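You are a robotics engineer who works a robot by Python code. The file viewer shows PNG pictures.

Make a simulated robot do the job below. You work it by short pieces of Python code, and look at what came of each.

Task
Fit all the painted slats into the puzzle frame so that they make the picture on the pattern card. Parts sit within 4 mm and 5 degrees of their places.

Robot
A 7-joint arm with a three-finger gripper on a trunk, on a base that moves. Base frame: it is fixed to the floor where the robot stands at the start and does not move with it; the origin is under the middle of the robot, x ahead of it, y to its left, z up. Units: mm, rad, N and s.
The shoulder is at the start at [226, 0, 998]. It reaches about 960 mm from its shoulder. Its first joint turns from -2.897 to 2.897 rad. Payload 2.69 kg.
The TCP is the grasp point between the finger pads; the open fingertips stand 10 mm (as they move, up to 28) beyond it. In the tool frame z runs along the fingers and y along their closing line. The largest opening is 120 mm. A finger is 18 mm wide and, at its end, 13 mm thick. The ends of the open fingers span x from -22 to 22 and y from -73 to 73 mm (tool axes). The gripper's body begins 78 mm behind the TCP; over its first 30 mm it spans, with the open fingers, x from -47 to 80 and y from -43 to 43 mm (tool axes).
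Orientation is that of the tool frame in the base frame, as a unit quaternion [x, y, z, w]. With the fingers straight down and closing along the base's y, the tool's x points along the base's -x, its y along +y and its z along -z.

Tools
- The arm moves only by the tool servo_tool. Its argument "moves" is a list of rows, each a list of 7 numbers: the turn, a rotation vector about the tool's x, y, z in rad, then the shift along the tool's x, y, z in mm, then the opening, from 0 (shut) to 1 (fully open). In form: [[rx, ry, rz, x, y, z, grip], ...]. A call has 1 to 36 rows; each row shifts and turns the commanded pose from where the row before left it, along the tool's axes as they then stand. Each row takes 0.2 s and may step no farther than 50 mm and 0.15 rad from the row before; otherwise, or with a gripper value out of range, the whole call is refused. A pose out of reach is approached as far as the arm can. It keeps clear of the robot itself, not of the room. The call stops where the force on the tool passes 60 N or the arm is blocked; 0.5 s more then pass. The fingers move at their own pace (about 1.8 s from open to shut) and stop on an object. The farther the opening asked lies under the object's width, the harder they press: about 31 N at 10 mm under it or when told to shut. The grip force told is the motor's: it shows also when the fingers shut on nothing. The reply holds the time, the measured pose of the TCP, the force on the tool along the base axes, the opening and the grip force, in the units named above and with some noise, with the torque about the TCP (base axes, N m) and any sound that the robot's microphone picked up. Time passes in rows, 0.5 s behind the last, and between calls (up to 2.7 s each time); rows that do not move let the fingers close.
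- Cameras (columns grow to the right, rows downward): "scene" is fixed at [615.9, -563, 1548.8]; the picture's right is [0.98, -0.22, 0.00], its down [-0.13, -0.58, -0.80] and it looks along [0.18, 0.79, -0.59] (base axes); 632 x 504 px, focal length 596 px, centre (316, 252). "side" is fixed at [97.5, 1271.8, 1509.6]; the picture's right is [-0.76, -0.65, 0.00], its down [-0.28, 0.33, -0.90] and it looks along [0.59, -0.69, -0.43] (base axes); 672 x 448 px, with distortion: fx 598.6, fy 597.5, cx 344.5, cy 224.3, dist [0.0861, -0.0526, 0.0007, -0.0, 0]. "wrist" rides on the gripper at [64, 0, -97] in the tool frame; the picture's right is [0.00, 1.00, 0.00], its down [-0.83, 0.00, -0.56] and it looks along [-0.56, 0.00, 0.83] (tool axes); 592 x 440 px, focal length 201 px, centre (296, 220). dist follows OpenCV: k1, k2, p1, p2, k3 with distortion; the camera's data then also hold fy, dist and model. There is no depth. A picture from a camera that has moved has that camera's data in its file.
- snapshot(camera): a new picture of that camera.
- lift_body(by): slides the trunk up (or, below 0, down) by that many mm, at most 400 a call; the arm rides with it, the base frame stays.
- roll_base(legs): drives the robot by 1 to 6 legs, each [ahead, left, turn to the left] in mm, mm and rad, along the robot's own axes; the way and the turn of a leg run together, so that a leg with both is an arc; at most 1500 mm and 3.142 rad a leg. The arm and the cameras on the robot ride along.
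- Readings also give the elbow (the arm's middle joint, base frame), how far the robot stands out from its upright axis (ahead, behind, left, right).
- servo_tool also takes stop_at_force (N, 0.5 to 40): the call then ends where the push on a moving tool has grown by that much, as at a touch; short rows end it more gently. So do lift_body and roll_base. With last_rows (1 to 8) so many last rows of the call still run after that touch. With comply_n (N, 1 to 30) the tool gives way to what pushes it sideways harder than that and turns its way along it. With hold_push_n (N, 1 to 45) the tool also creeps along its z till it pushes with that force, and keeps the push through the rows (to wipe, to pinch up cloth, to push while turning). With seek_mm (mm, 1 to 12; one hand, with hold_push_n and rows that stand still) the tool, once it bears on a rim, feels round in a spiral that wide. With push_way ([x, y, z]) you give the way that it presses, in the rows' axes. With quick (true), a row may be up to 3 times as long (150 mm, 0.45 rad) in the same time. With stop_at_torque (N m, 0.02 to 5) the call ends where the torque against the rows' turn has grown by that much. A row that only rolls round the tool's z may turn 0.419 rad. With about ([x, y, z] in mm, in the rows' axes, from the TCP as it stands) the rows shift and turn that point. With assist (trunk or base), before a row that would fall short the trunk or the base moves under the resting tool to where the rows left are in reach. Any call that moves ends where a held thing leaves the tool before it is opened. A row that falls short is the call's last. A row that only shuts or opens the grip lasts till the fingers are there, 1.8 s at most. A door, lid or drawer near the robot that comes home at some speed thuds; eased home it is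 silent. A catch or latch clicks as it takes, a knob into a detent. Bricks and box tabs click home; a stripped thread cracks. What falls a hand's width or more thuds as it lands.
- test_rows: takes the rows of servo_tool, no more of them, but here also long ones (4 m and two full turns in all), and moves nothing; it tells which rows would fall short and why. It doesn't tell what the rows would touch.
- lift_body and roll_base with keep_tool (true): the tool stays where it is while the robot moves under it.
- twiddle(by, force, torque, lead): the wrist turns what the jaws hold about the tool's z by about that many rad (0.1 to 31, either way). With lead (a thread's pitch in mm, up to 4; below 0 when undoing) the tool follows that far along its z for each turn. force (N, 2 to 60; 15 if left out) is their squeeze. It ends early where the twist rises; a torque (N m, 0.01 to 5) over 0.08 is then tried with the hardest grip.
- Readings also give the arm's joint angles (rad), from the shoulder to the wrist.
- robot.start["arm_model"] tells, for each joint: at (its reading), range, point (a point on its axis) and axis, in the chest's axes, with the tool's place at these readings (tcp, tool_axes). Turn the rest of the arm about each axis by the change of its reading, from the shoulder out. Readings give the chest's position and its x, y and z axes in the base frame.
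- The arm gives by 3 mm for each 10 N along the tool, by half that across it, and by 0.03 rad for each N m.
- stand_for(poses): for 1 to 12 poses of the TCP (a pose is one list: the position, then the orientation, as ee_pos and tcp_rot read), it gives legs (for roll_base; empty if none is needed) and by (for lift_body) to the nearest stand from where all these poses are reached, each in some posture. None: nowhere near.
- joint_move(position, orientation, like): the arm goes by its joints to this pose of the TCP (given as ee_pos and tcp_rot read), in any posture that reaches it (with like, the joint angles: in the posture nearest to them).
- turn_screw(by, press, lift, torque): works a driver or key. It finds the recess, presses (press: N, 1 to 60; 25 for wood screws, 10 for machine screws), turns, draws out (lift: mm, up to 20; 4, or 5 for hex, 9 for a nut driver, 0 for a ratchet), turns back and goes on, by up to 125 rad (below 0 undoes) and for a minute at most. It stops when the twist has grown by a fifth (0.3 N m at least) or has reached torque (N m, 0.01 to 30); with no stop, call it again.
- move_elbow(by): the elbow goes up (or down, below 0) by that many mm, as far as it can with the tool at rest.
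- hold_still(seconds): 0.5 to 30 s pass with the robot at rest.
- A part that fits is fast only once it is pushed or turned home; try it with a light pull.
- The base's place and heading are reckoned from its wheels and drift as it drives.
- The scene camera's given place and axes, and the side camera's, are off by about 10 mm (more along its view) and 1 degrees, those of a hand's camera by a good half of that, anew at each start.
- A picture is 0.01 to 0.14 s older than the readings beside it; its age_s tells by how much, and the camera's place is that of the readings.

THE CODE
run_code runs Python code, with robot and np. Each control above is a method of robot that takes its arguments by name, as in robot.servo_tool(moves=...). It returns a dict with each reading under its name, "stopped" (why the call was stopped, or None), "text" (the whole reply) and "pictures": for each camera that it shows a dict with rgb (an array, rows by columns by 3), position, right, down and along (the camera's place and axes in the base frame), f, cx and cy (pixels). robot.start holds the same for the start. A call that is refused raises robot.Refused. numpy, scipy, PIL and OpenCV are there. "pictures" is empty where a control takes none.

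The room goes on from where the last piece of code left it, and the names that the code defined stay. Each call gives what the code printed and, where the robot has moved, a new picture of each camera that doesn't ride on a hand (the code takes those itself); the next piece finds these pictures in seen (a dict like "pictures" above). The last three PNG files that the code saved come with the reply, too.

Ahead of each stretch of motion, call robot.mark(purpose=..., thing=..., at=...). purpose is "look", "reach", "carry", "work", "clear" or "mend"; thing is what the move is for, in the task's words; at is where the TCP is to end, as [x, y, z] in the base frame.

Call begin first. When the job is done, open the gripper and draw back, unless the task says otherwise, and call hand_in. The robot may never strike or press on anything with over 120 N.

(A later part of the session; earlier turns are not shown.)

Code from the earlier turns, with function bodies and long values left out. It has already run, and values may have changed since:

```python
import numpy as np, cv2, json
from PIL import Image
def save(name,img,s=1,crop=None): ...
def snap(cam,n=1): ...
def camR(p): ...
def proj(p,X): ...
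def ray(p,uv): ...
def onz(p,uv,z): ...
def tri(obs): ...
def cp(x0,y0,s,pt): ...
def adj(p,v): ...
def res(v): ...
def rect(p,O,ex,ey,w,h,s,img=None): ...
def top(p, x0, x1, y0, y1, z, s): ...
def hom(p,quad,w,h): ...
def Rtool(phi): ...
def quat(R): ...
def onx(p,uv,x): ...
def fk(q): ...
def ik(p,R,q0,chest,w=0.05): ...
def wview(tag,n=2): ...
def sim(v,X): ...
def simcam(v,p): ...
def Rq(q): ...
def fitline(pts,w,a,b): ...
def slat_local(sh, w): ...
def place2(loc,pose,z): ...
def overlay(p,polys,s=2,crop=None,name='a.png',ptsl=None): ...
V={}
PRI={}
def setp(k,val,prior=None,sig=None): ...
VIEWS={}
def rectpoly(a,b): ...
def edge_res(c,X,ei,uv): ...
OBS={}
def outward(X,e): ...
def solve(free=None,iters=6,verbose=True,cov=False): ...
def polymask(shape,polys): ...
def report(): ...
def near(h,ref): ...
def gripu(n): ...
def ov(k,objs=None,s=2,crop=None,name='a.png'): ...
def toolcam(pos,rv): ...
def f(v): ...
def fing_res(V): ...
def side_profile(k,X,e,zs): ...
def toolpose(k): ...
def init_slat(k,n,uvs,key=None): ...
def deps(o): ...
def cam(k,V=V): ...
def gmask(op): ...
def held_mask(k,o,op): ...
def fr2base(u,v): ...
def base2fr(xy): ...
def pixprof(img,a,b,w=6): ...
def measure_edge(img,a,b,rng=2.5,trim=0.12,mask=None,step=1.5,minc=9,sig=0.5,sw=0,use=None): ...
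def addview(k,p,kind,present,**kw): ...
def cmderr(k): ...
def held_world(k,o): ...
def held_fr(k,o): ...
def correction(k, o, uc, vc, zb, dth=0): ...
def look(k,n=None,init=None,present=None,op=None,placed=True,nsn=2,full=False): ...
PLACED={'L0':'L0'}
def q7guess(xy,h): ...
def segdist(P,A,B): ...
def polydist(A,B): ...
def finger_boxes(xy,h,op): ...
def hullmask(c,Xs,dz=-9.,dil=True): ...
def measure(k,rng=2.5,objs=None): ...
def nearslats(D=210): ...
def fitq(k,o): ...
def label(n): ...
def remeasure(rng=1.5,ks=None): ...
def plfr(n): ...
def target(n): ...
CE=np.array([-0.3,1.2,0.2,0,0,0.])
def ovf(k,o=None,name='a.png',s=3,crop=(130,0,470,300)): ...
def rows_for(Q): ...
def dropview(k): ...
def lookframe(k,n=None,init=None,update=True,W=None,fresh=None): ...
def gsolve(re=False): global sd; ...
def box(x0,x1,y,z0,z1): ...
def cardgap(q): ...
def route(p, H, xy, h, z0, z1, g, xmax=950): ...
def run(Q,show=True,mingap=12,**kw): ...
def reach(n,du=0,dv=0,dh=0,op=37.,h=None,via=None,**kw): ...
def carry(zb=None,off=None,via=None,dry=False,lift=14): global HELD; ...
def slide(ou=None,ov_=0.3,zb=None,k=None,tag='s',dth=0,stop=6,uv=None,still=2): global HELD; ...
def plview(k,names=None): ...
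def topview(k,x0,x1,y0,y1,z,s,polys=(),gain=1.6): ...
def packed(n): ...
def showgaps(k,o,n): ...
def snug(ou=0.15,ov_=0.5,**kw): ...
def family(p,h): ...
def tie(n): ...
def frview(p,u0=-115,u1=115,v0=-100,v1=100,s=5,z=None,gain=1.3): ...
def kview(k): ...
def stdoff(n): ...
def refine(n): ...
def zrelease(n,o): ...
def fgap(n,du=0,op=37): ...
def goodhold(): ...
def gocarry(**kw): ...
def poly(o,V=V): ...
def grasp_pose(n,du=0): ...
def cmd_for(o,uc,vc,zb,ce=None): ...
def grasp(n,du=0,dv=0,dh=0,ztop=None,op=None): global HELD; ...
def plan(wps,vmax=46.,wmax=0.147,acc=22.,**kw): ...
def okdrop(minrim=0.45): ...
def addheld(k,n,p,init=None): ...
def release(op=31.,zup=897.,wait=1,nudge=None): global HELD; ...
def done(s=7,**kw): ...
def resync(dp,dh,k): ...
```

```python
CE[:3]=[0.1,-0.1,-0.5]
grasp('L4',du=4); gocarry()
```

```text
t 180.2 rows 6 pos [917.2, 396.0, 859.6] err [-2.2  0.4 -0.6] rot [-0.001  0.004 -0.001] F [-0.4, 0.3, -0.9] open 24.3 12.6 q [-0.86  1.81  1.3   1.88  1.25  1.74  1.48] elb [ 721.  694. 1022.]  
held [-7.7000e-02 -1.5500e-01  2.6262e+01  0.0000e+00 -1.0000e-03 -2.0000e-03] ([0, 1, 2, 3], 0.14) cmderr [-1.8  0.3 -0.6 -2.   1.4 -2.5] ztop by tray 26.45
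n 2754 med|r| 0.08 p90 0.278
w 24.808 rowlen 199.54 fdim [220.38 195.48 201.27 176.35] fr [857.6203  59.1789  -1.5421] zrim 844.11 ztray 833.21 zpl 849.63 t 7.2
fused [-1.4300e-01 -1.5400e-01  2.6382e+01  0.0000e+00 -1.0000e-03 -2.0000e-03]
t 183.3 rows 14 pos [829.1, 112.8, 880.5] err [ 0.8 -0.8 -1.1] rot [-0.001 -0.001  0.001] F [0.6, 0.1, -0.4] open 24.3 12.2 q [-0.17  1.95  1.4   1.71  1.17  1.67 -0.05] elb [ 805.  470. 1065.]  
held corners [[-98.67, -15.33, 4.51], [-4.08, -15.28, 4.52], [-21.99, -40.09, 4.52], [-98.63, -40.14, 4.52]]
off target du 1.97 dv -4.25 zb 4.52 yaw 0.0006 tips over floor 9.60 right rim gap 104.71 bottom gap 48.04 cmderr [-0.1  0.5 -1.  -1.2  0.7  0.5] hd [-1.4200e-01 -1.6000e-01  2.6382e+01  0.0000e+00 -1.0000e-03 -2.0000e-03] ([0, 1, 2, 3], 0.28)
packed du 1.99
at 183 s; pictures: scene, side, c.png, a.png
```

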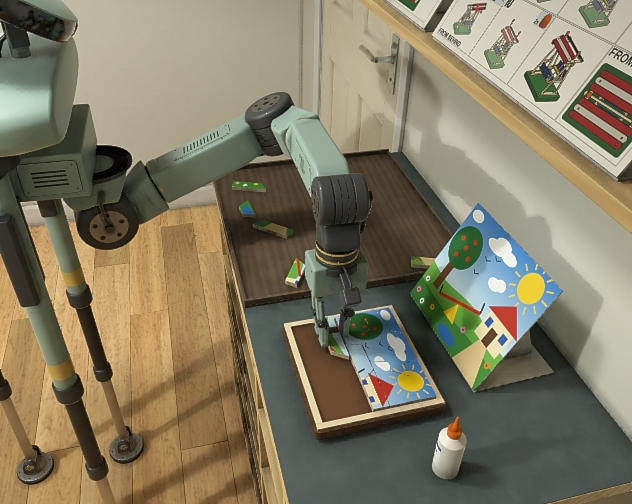

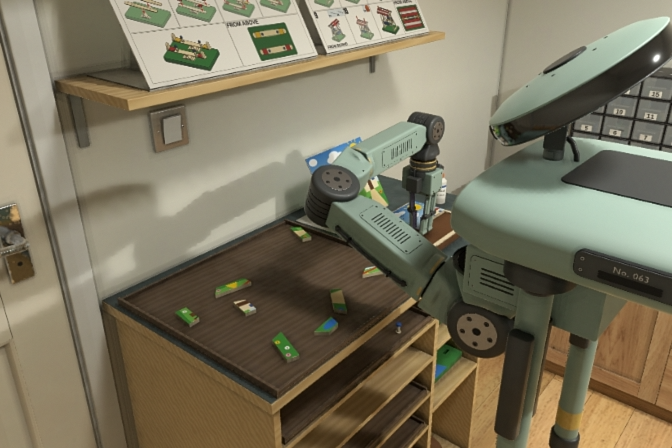

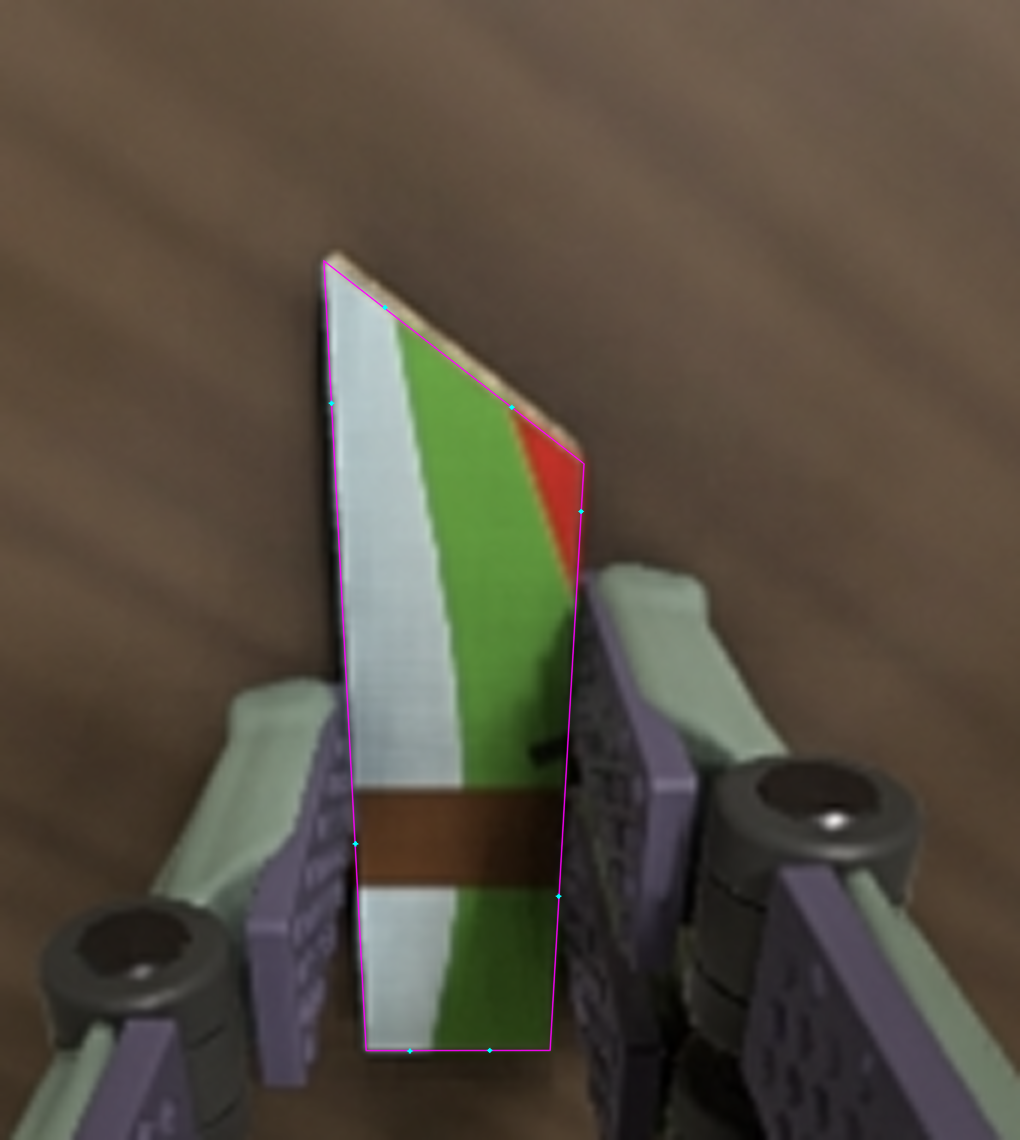

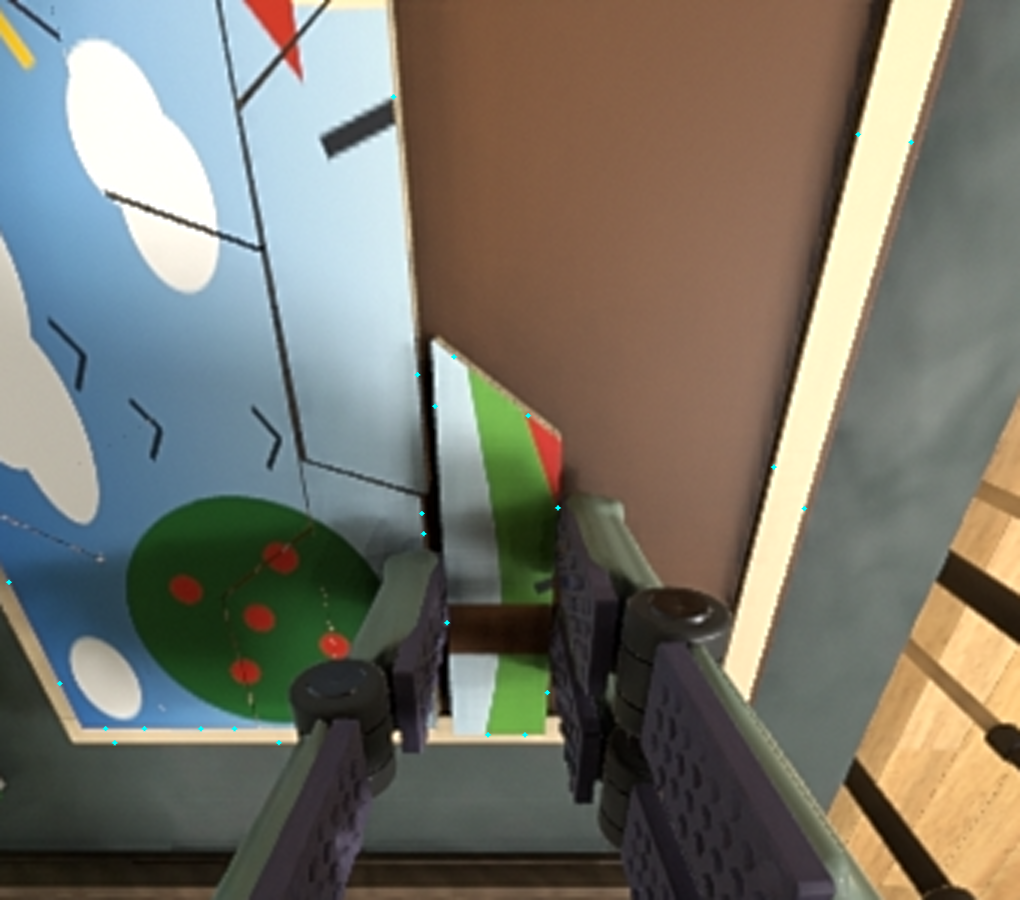

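```python
snug(ou=-0.8,ov_=0.7)
if okdrop():
    Image.open('a.png').save('c.png'); done(); reach('M4'); refine('M4')
```

```text
move [ 4.913e+00  1.327e+00  4.800e-02 -1.000e-03]
t 184.3 rows 4 pos [833.5, 116.9, 881.0] err [ 0.3  1.9 -0.6] rot [-0.001 -0.001  0.002] F [0.1, 0.2, -0.3] open 24.3 12.1 q [-0.17  1.95  1.4   1.7   1.17  1.67 -0.04] elb [ 805.  473. 1064.]  
meanF [-0.03, 0.26, -0.16] torque [-0.02, 0.01, -0.03]
held corners [[-100.15, -10.81, 4.71], [-5.55, -10.79, 4.73], [-23.47, -35.6, 4.7], [-100.12, -35.62, 4.68]]
off target du 0.49 dv 0.25 zb 4.71 yaw 0.0003 tips over floor 9.78 right rim gap 106.18 bottom gap 52.55 cmderr [-0.6  0.7 -0.9 -1.6 -0.8  1. ] hd [-1.4600e-01 -1.4700e-01  2.6379e+01  0.0000e+00 -1.0000e-03 -2.0000e-03] ([0, 1, 2, 3], 1.12)
packed du 0.50
t 185.8 rows 4 pos [834.6, 114.0, 896.6] err [ 1.4 -1.  -0.4] rot [-0.001 -0.001  0.002] F [0.1, 0.0, -0.8] open 31.2 0.0 q [-0.17  1.97  1.39  1.67  1.15  1.7  -0.03] elb [ 803.  471. 1072.]  
placed [[-99.62, -10.97], [-5.03, -10.52], [-22.85, -35.41], [-99.48, -35.77]] ([1, 2, 3], 0.57) half [100.63  88.18]
n 2864 med|r| 0.078 p90 0.277
w 24.811 rowlen 199.57 fdim [220.37 195.47 201.27 176.36] fr [857.6318  59.1635  -1.5421] zrim 844.11 ztray 833.21 zpl 849.64 t 10.5
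t 187.8 rows 8 pos [806.5, 308.0, 879.6] err [-1.1 -1.   0.3] rot [-0.006 -0.001  0.005] F [0.8, 1.3, -0.4] open 37.3 0.0 q [-0.74  1.84  1.17  2.13  1.13  1.74  0.56] elb [ 748.  658. 1034.]  
fit ([0, 1, 2, 3], 0.14) cmderr [-1.6 -1.2 -1.  -4.9  0.   4.4] camd [-0.4  0.4 -0.1]
n 2756 med|r| 0.077 p90 0.277
w 24.801 rowlen 199.49 fdim [220.37 195.47 201.27 176.36] fr [857.6245  59.1849  -1.5422] zrim 844.10 ztray 833.16 zpl 849.66 t 9.3
M4 [-24.01  35.98  29.93 -41.89] ([0, 1, 2, 3], 0.1) [-1.7 -1.2 -1.  -5.2 -0.   3.8]
at 188 s; pictures: scene, side, c.png, b.png, a.png
```

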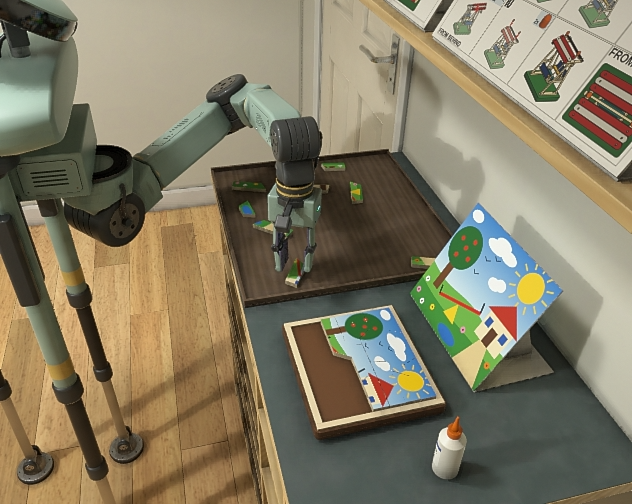

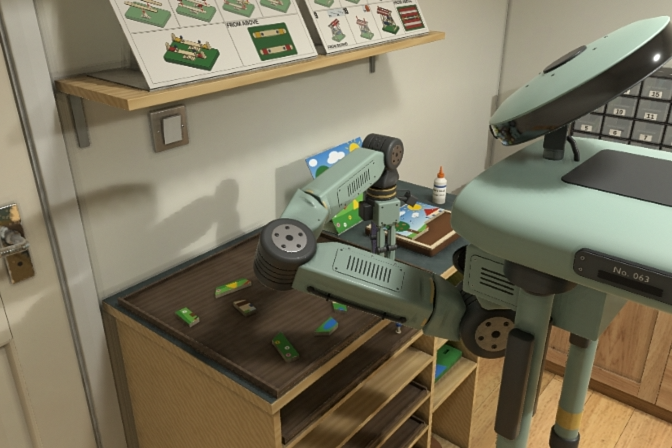

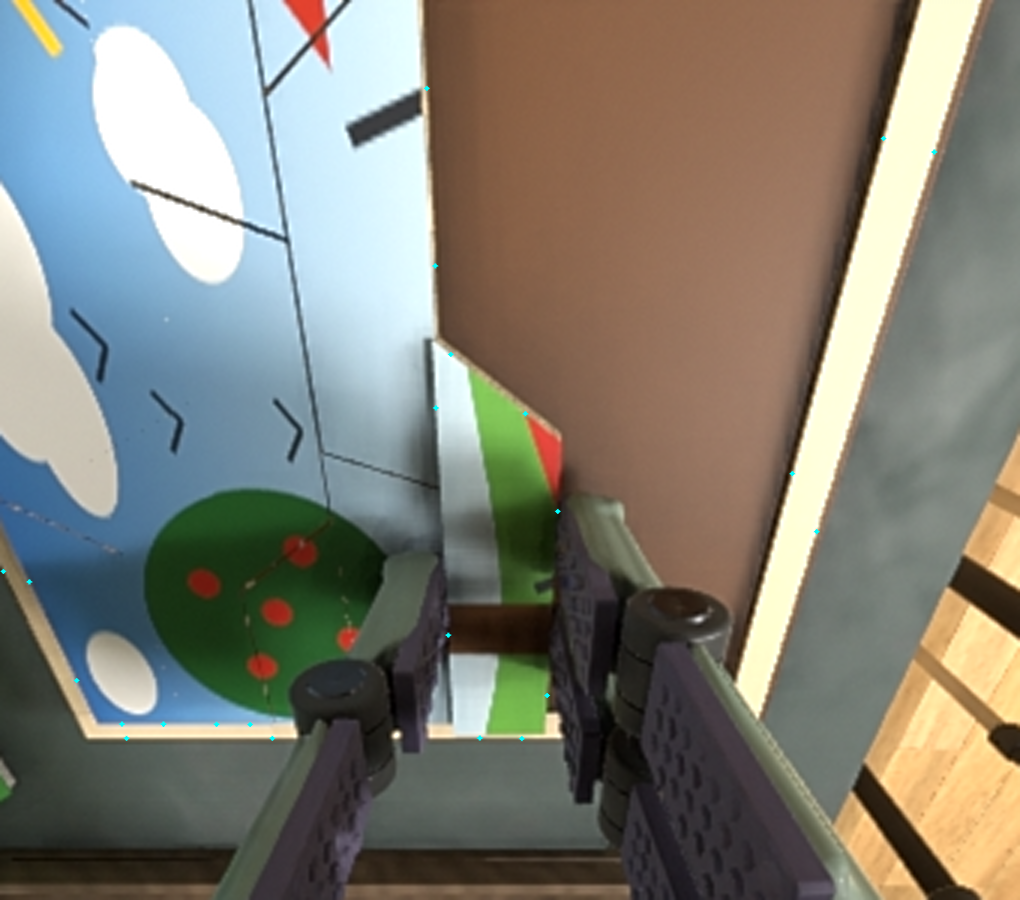

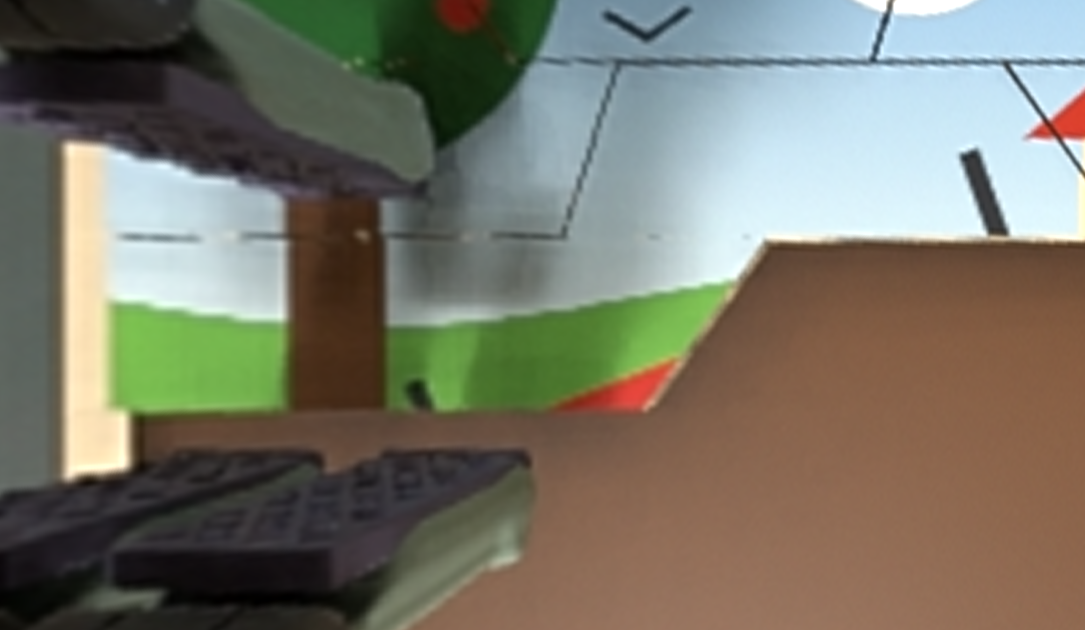

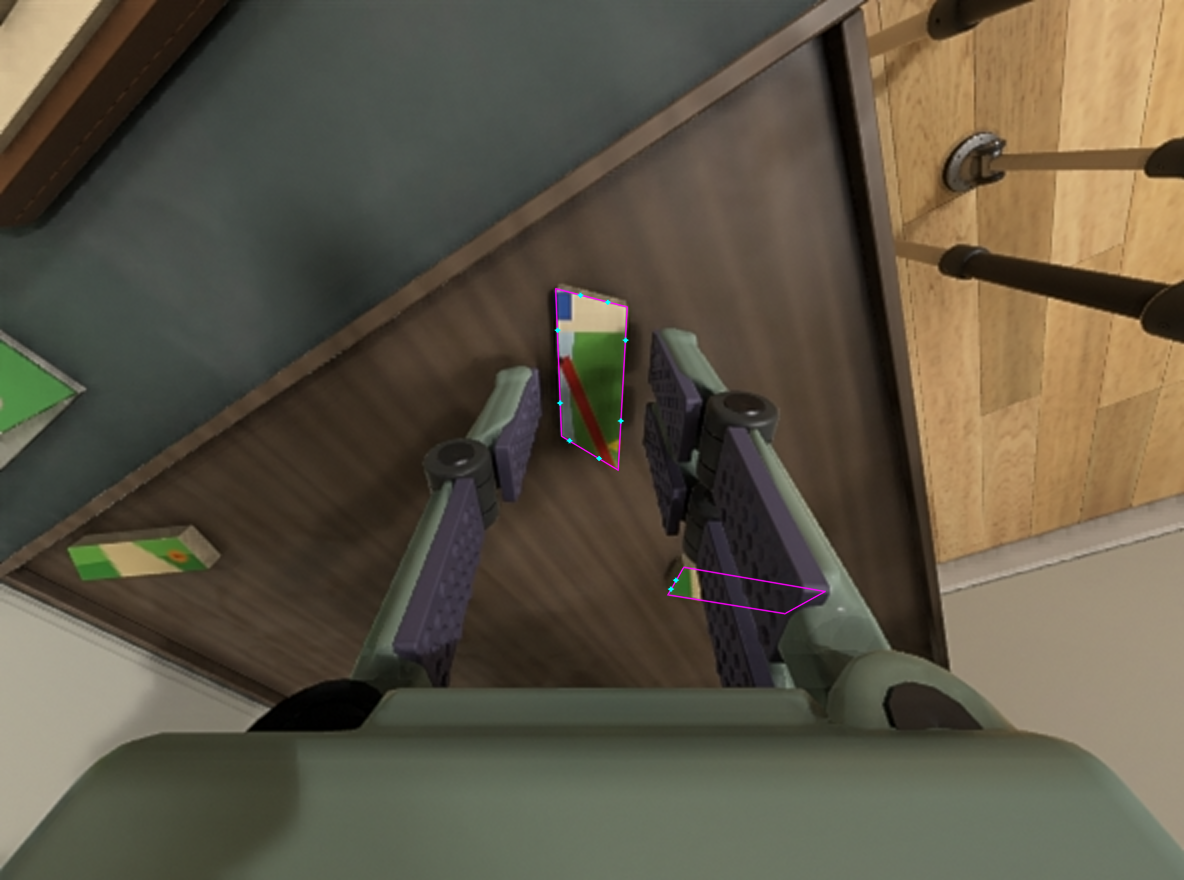

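```python
grasp('M4',du=-2); gocarry()
```

```text
t 189.9 rows 6 pos [809.8, 310.8, 859.5] err [-0.3 -1.3 -0.6] rot [-0.004 -0.     0.006] F [-0.2, -0.4, 0.8] open 24.2 12.6 q [-0.75  1.81  1.21  2.16  1.17  1.72  0.58] elb [ 747.  661. 1026.]  
held [-4.6700e-01 -2.0700e-01  2.6561e+01 -0.0000e+00 -2.0000e-03 -3.0000e-03] ([0, 1, 2, 3], 0.15) cmderr [-0.  -1.6  0.1 -4.6  0.2  4.5] ztop by tray 27.07
n 2764 med|r| 0.077 p90 0.277
w 24.800 rowlen 199.49 fdim [220.37 195.47 201.27 176.36] fr [857.6244  59.1842  -1.5422] zrim 844.11 ztray 833.17 zpl 849.66 t 8.1
fused [-5.1600e-01 -2.1000e-01  2.6663e+01 -0.0000e+00 -2.0000e-03 -3.0000e-03]
t 192.8 rows 13 pos [833.0, 38.3, 882.2] err [2.  0.2 0.6] rot [0.001 0.001 0.002] F [1.0, -0.4, -0.2] open 24.2 12.1 q [ 0.06  1.95  1.49  1.48  1.2   1.68 -0.03] elb [ 804.  394. 1066.]  
held corners [[-4.15, -13.74, 5.27], [55.87, -13.77, 5.1], [49.81, -38.57, 5.16], [-22.06, -38.54, 5.36]]
off target du 1.07 dv -2.73 zb 5.22 yaw -0.0004 tips over floor 10.59 right rim gap 44.77 bottom gap 49.61 cmderr [ 0.9 -0.  -0.1  0.2  1.7 -0.6] hd [-5.1500e-01 -2.0300e-01  2.6663e+01 -0.0000e+00 -2.0000e-03 -3.0000e-03] ([0, 1, 2, 3], 0.14)
packed du 1.90
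at 193 s; pictures: scene, side, c.png, a.png
```

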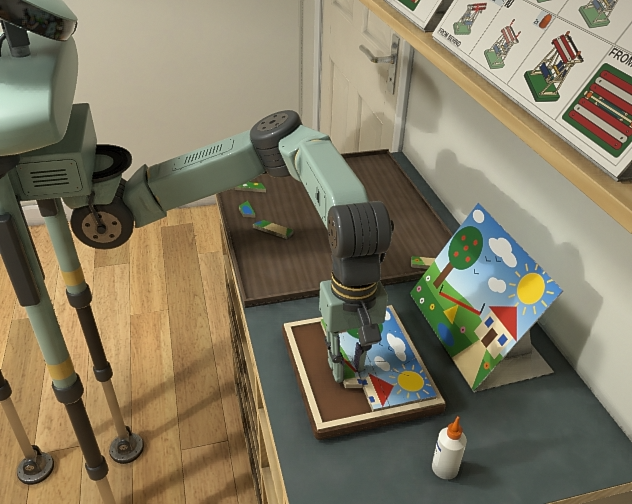

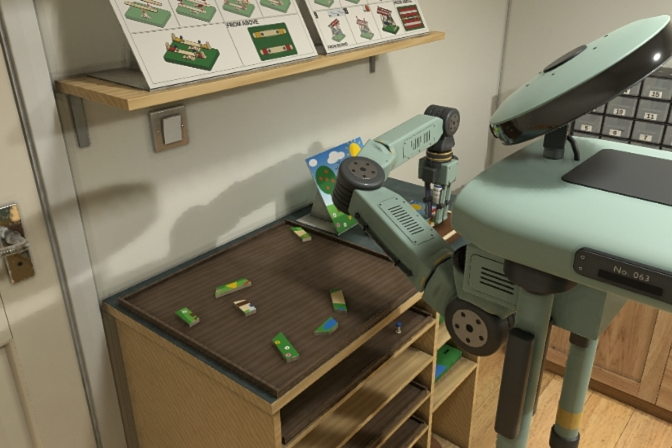

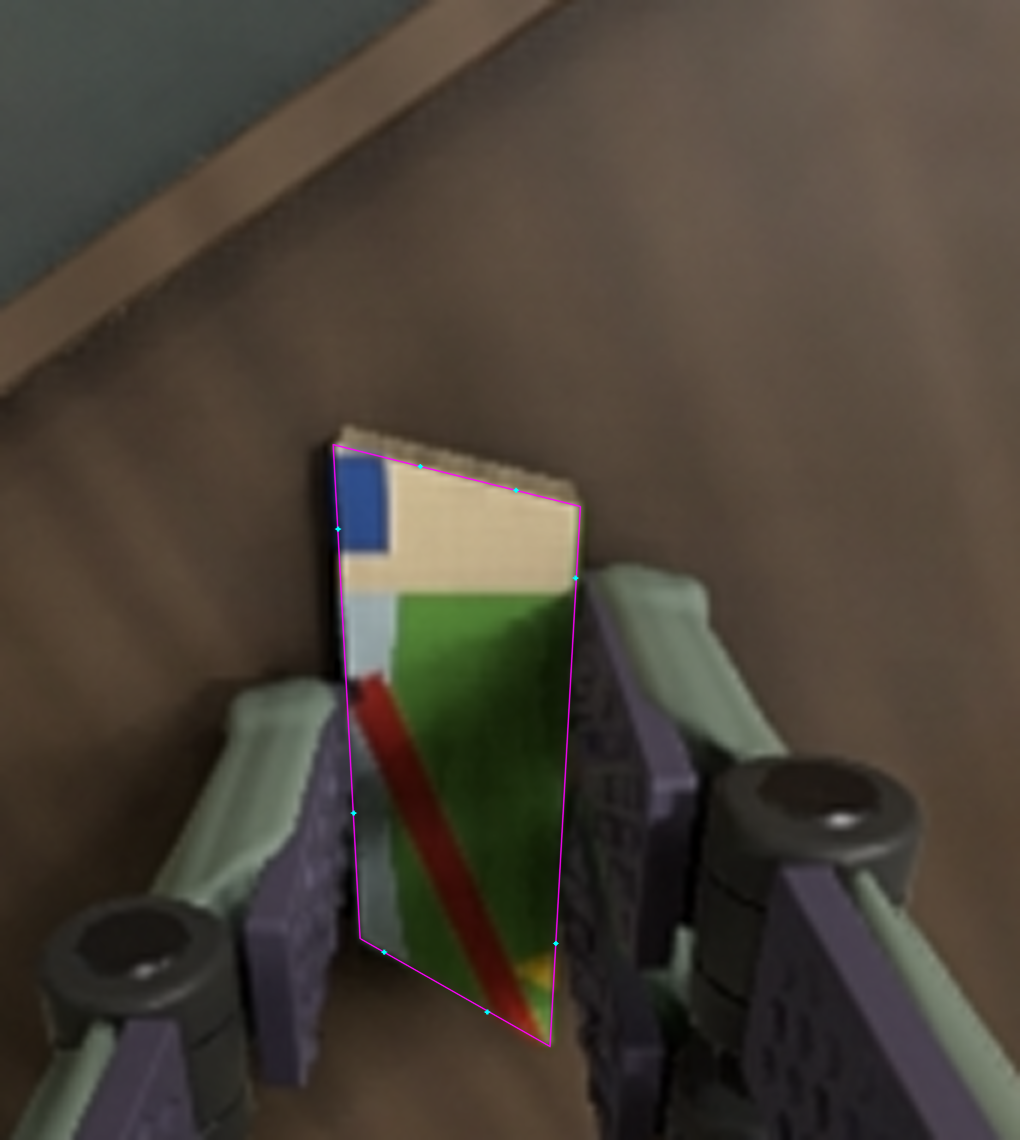

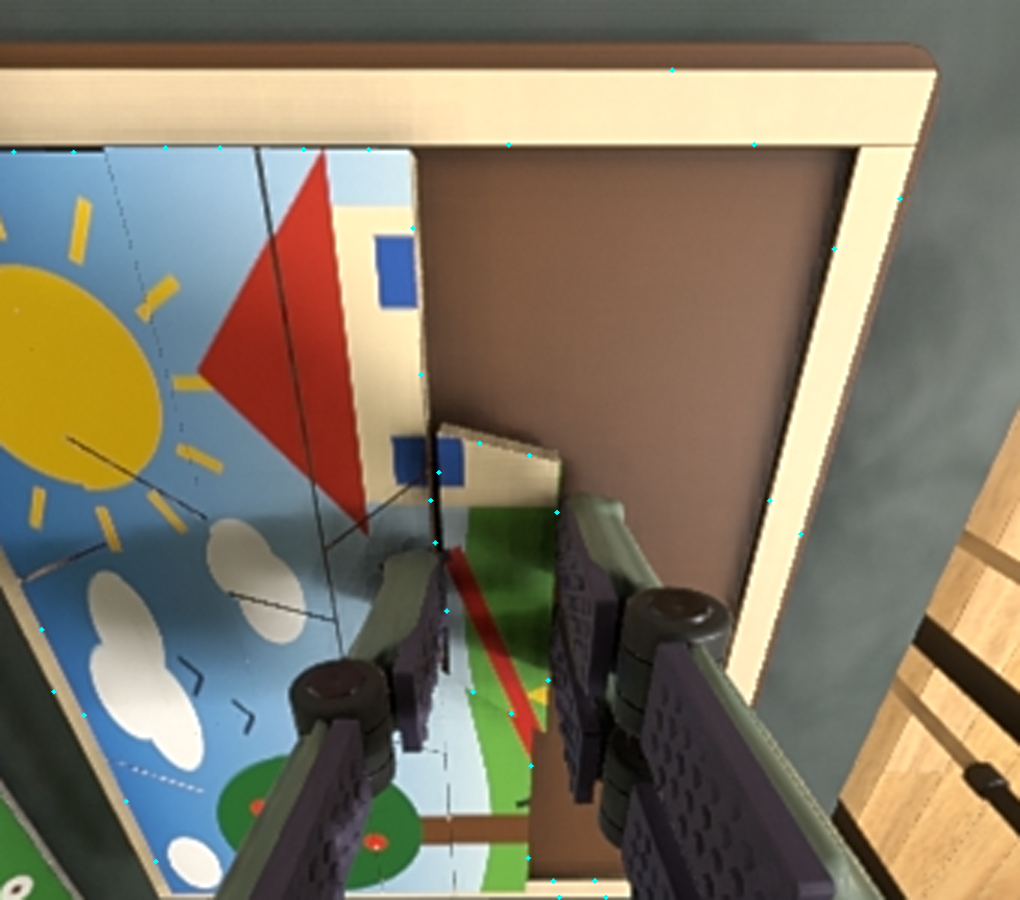

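```python
snug(ou=-0.3,ov_=0.7)
if okdrop():
    Image.open('a.png').save('c.png'); done(); print(fgap('R4')); reach('R4',h=np.radians(168)); refine('R4')
```

```text
move [ 3.388  1.693 -0.937  0.   ]
t 193.8 rows 4 pos [834.8, 39.2, 879.9] err [ 0.4 -0.6 -0.7] rot [0.001 0.001 0.002] F [0.0, -0.6, -0.1] open 24.2 12.2 q [ 0.06  1.95  1.49  1.48  1.2   1.68 -0.03] elb [ 807.  395. 1063.]  
meanF [-0.29, 0.6, 0.22] torque [0.0, 0.01, 0.01]
held corners [[-8.62, -11.03, 4.18], [51.39, -11.04, 3.99], [45.35, -35.84, 4.12], [-26.53, -35.82, 4.34]]
off target du -3.36 dv -0.01 zb 4.16 yaw -0.0003 tips over floor 9.52 right rim gap 49.24 bottom gap 52.34 cmderr [ 0.2  2.8 -0.2  0.5  4.2 -0.8] hd [-5.1400e-01 -2.0200e-01  2.6663e+01 -0.0000e+00 -2.0000e-03 -3.0000e-03] ([0, 1, 2, 3], 0.37)
packed du -2.58
t 195.5 rows 5 pos [835.9, 39.0, 895.9] err [ 1.5 -0.8 -1.1] rot [0.001 0.001 0.002] F [-0.2, 0.7, 0.2] open 31.0 0.1 q [ 0.06  1.96  1.47  1.45  1.19  1.71 -0.02] elb [ 799.  394. 1069.]  
placed [[-6.72, -10.93], [53.3, -11.24], [47.13, -36.01], [-24.75, -35.63]] ([1, 2], 0.24) half [100.64  88.18]
n 2874 med|r| 0.075 p90 0.273
w 24.801 rowlen 199.50 fdim [220.35 195.46 201.29 176.37] fr [857.6327  59.1696  -1.5421] zrim 844.12 ztray 833.17 zpl 849.66 t 10.7
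(np.float64(55.0), 'M5')
t 199.3 rows 16 pos [921.9, 608.4, 879.2] err [-0.8  1.2 -0.1] rot [0.    0.    0.007] F [0.3, 0.0, 0.3] open 37.2 0.0 q [-1.25  1.8   1.28  1.76  1.28  1.8   2.77] elb [ 611.  770. 1024.]  
fit ([0, 1, 2, 3], 0.26) cmderr [-1.5  0.5 -1.4 -1.   0.3  4.7] camd [-0.3  1.3 -0.3]
n 2876 med|r| 0.075 p90 0.271
w 24.798 rowlen 199.49 fdim [220.35 195.46 201.29 176.37] fr [857.6346  59.172   -1.5421] zrim 844.11 ztray 833.17 zpl 849.67 t 11.3
R4 [-20.9   23.93  23.92 -26.94] ([0, 1, 2, 3], 0.26) [-1.5  0.5 -1.4 -1.   0.3  4.7]
at 199 s; pictures: scene, side, c.png, b.png, a.png
```

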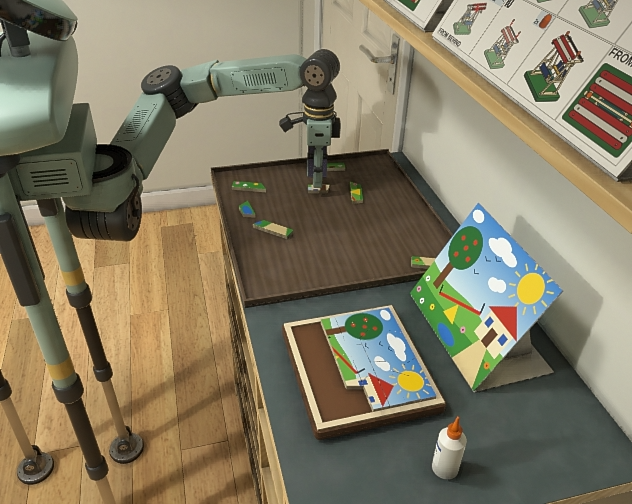

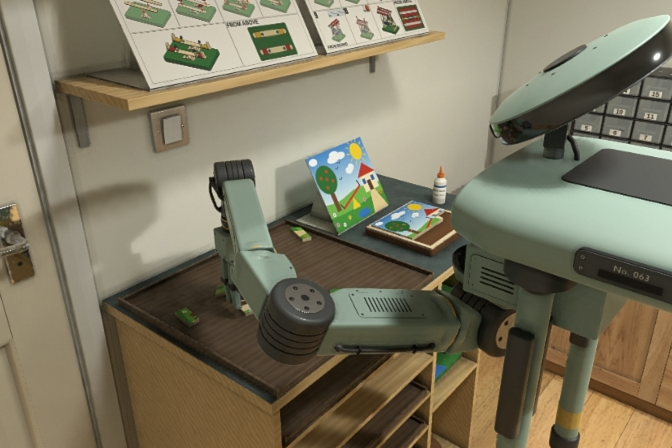

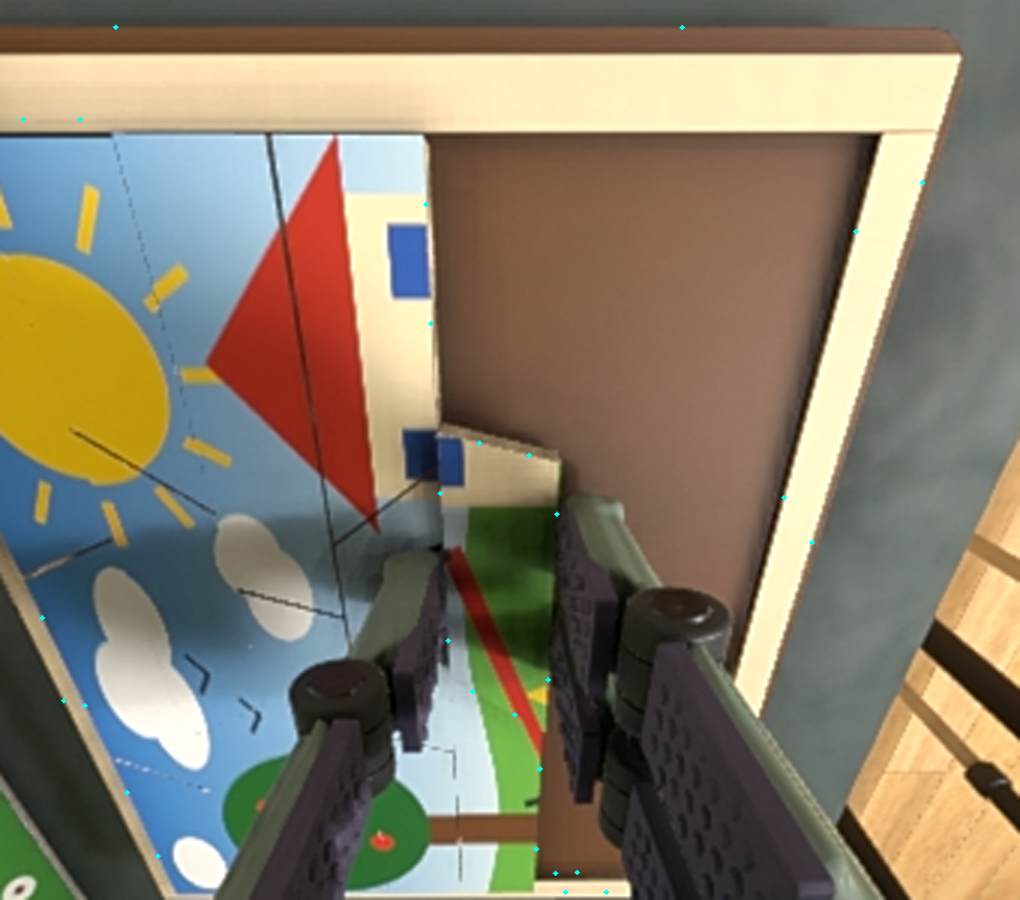

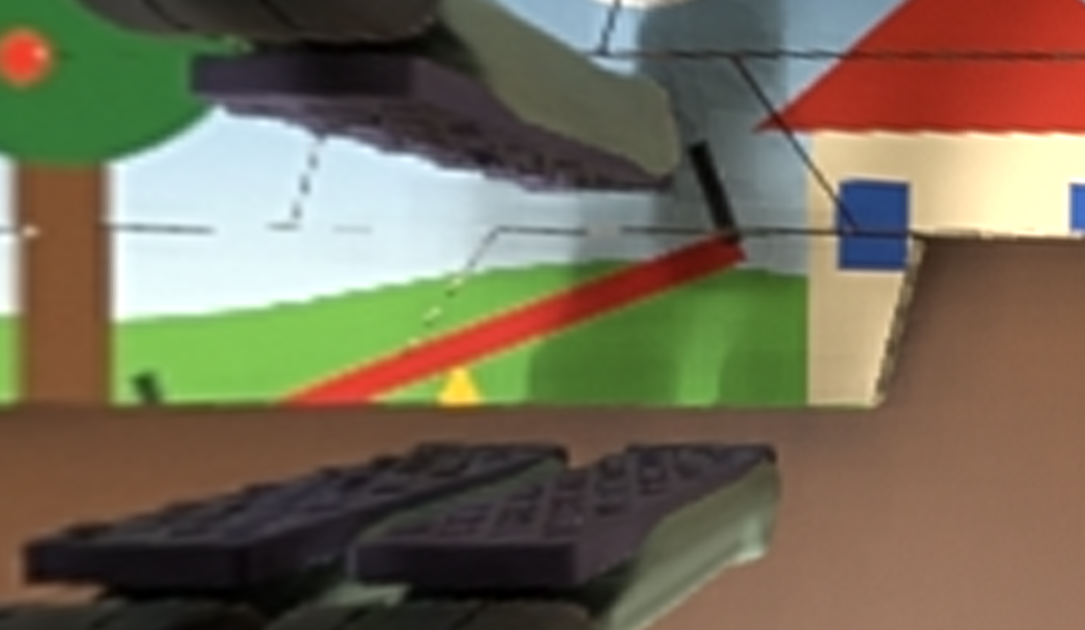

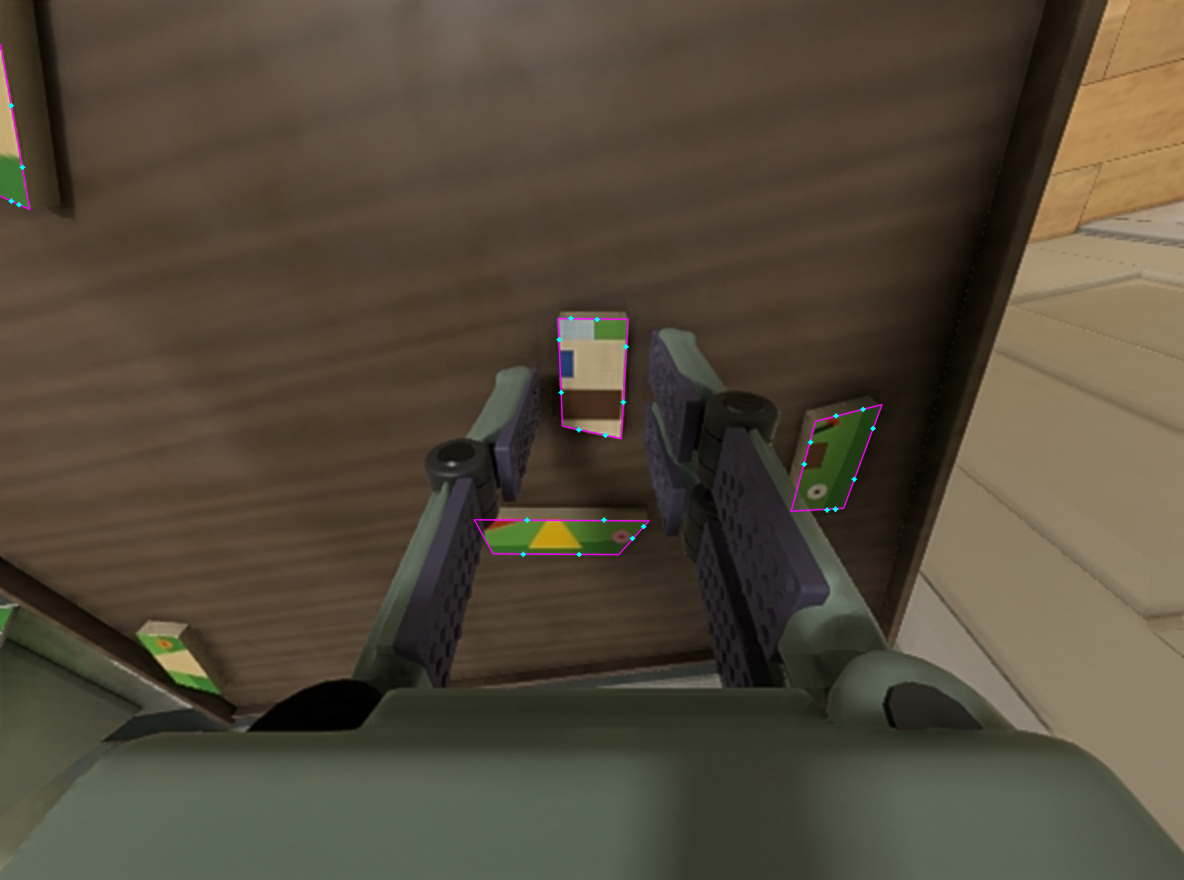

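```python
for n in PLACED: print(n, plfr(n).round(1).tolist())
print([k for k in VIEWS][-12:])
```

```text
L0 [[-100.0, 87.8], [-35.6, 87.8], [-49.5, 63.0], [-100.0, 63.0]]
M0 [[-35.8, 87.8], [20.2, 87.8], [30.0, 63.0], [-49.8, 63.0]]
R0 [[20.6, 88.1], [99.5, 88.2], [99.5, 63.4], [30.4, 63.3]]
L1 [[-100.1, 62.1], [-28.1, 62.1], [-16.3, 37.3], [-100.0, 37.3]]
M1 [[-29.0, 61.7], [53.9, 61.7], [36.3, 36.9], [-17.1, 36.9]]
R1 [[54.1, 61.8], [99.2, 61.8], [99.2, 37.0], [36.6, 37.0]]
L2 [[-100.1, 38.2], [-59.6, 38.2], [-41.6, 13.4], [-100.1, 13.4]]
M2 [[-59.4, 38.1], [17.5, 38.1], [9.6, 13.3], [-41.4, 13.3]]
R2 [[17.6, 38.5], [99.7, 38.4], [99.7, 13.6], [9.6, 13.7]]
L3 [[-100.2, 14.0], [-26.4, 14.0], [-34.3, -10.8], [-100.1, -10.8]]
M3 [[-26.5, 13.3], [28.4, 13.3], [46.3, -11.5], [-34.4, -11.5]]
R3 [[28.7, 13.3], [99.6, 13.1], [99.5, -11.7], [46.5, -11.6]]
L4 [[-99.6, -10.9], [-5.0, -10.5], [-22.8, -35.4], [-99.5, -35.7]]
M4 [[-6.7, -10.9], [53.3, -11.2], [47.1, -36.0], [-24.7, -35.6]]
['sL4h', 'sL4', 'dL4', 'rM4', 'gM4h', 'gM4', 'cM4h', 'cM4', 'sM4h', 'sM4', 'dM4', 'rR4']
at 199 s; pictures: none, as the robot has not moved
```

```python
for k in ['cL4','sL4','dL4','cM4','sM4','dM4']:
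    print(k,cmderr(k).round(1),V['cam'+k][:3].round(2),[ (o[0],len(OBS[(kk,o)][0]) if hasattr(OBS[(kk,o)],'__len__') else 0) for (kk,o) in OBS if kk==k and o[0] in('fo','fi')])
save('a.png',frview(kview('dM4'),-115,115,-100,40,5))
```

```text
cL4 [-0.1  0.3 -0.9 -0.3  1.   1. ] [-0.8  -0.43 -0.66] [('fo', 6), ('fi', 2)]
sL4 [-0.6  0.6 -0.8 -1.  -0.6  1.4] [-0.83  0.28  0.45] [('fo', 6), ('fi', 2)]
dL4 [-0.4 -1.  -1.2 -2.1  0.1  0.9] [-0.67 -0.52  0.44] [('fo', 6), ('fi', 2)]
cM4 [ 0.9 -0.1 -0.   0.2  1.8 -0.2] [-0.65 -0.2  -0.71] [('fo', 8), ('fi', 6)]
sM4 [ 0.2  2.8 -0.2  0.6  4.3 -0.8] [-0.66  0.53  1.  ] [('fo', 8), ('fi', 4)]
dM4 [ 0.5 -0.1 -0.8  0.1  2.7 -1.2] [0.89 0.4  0.  ] [('fo', 8), ('fi', 6)]
at 199 s; pictures: a.png
```

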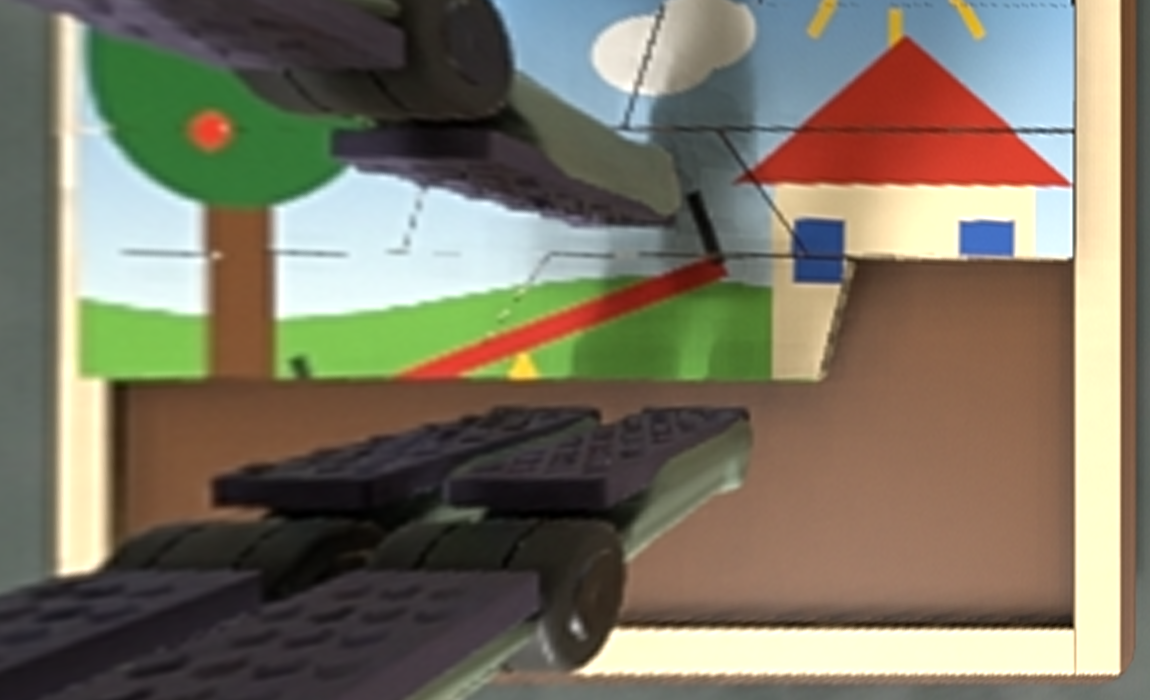

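```python
for key in [x for x in OBS if x[0] in('sM4',)]: OBS.pop(key)
k='dM4'; V['cam'+k][:]=0
# expected packed place as the start
m=V['plM4dM4'].copy(); d=fr2base(1.3,0)-fr2base(0,0); m[:2]+=d; V['plM4dM4'][:]=m; PRI['plM4dM4']=(m.copy(),np.array([1.5,1.5,.03]))
pk=['pl'+m for m,t in VIEWS[k]['present'].items() if t=='pl']
measure(k,2,[('fo',''),('fi','')]); solve(['cam'+k],verbose=False)
for rng in (1.8,1.3):
    measure(k,rng); solve(['cam'+k]+pk,verbose=False)
gsolve()
print(cmderr(k).round(1),V['cam'+k].round(3))
for n in ['L3','M3','R3','L4','M4']: print(n, plfr(n).round(1).tolist(), fitq(k,('pl',PLACED[n])))
print('packed M4',packed('M4'),plfr('M4')[:,0].mean(),'R4',packed('R4'),target('R4'))
ovf(k)
```

```text
n 2852 med|r| 0.075 p90 0.271
w 24.797 rowlen 199.48 fdim [220.35 195.46 201.29 176.37] fr [857.6382  59.1859  -1.5421] zrim 844.12 ztray 833.18 zpl 849.69 t 9.6
[ 0.5 -0.1 -0.8  0.1  2.7 -1.2] [ 0.89   0.403  0.013 -0.     0.    -0.001]
L3 [[-100.1, 14.0], [-26.4, 14.0], [-34.3, -10.8], [-100.1, -10.8]] NO EDGES
M3 [[-26.5, 13.3], [28.4, 13.3], [46.3, -11.5], [-34.4, -11.5]] NO EDGES
R3 [[28.7, 13.3], [99.6, 13.1], [99.5, -11.7], [46.5, -11.6]] ([1, 2], 0.39)
L4 [[-99.6, -10.9], [-5.0, -10.6], [-22.8, -35.4], [-99.5, -35.7]] ([2], 0.03)
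M4 [[-5.3, -10.9], [54.7, -11.2], [48.6, -35.9], [-23.3, -35.7]] ([1, 2], 0.02)
packed M4 17.96192034476958 18.65874226796323 R4 74.85104431571449 (np.float64(75.5864777088134), np.float64(-23.401566152203415), np.float64(-0.24273979608934046))
at 199 s; pictures: a.png
```

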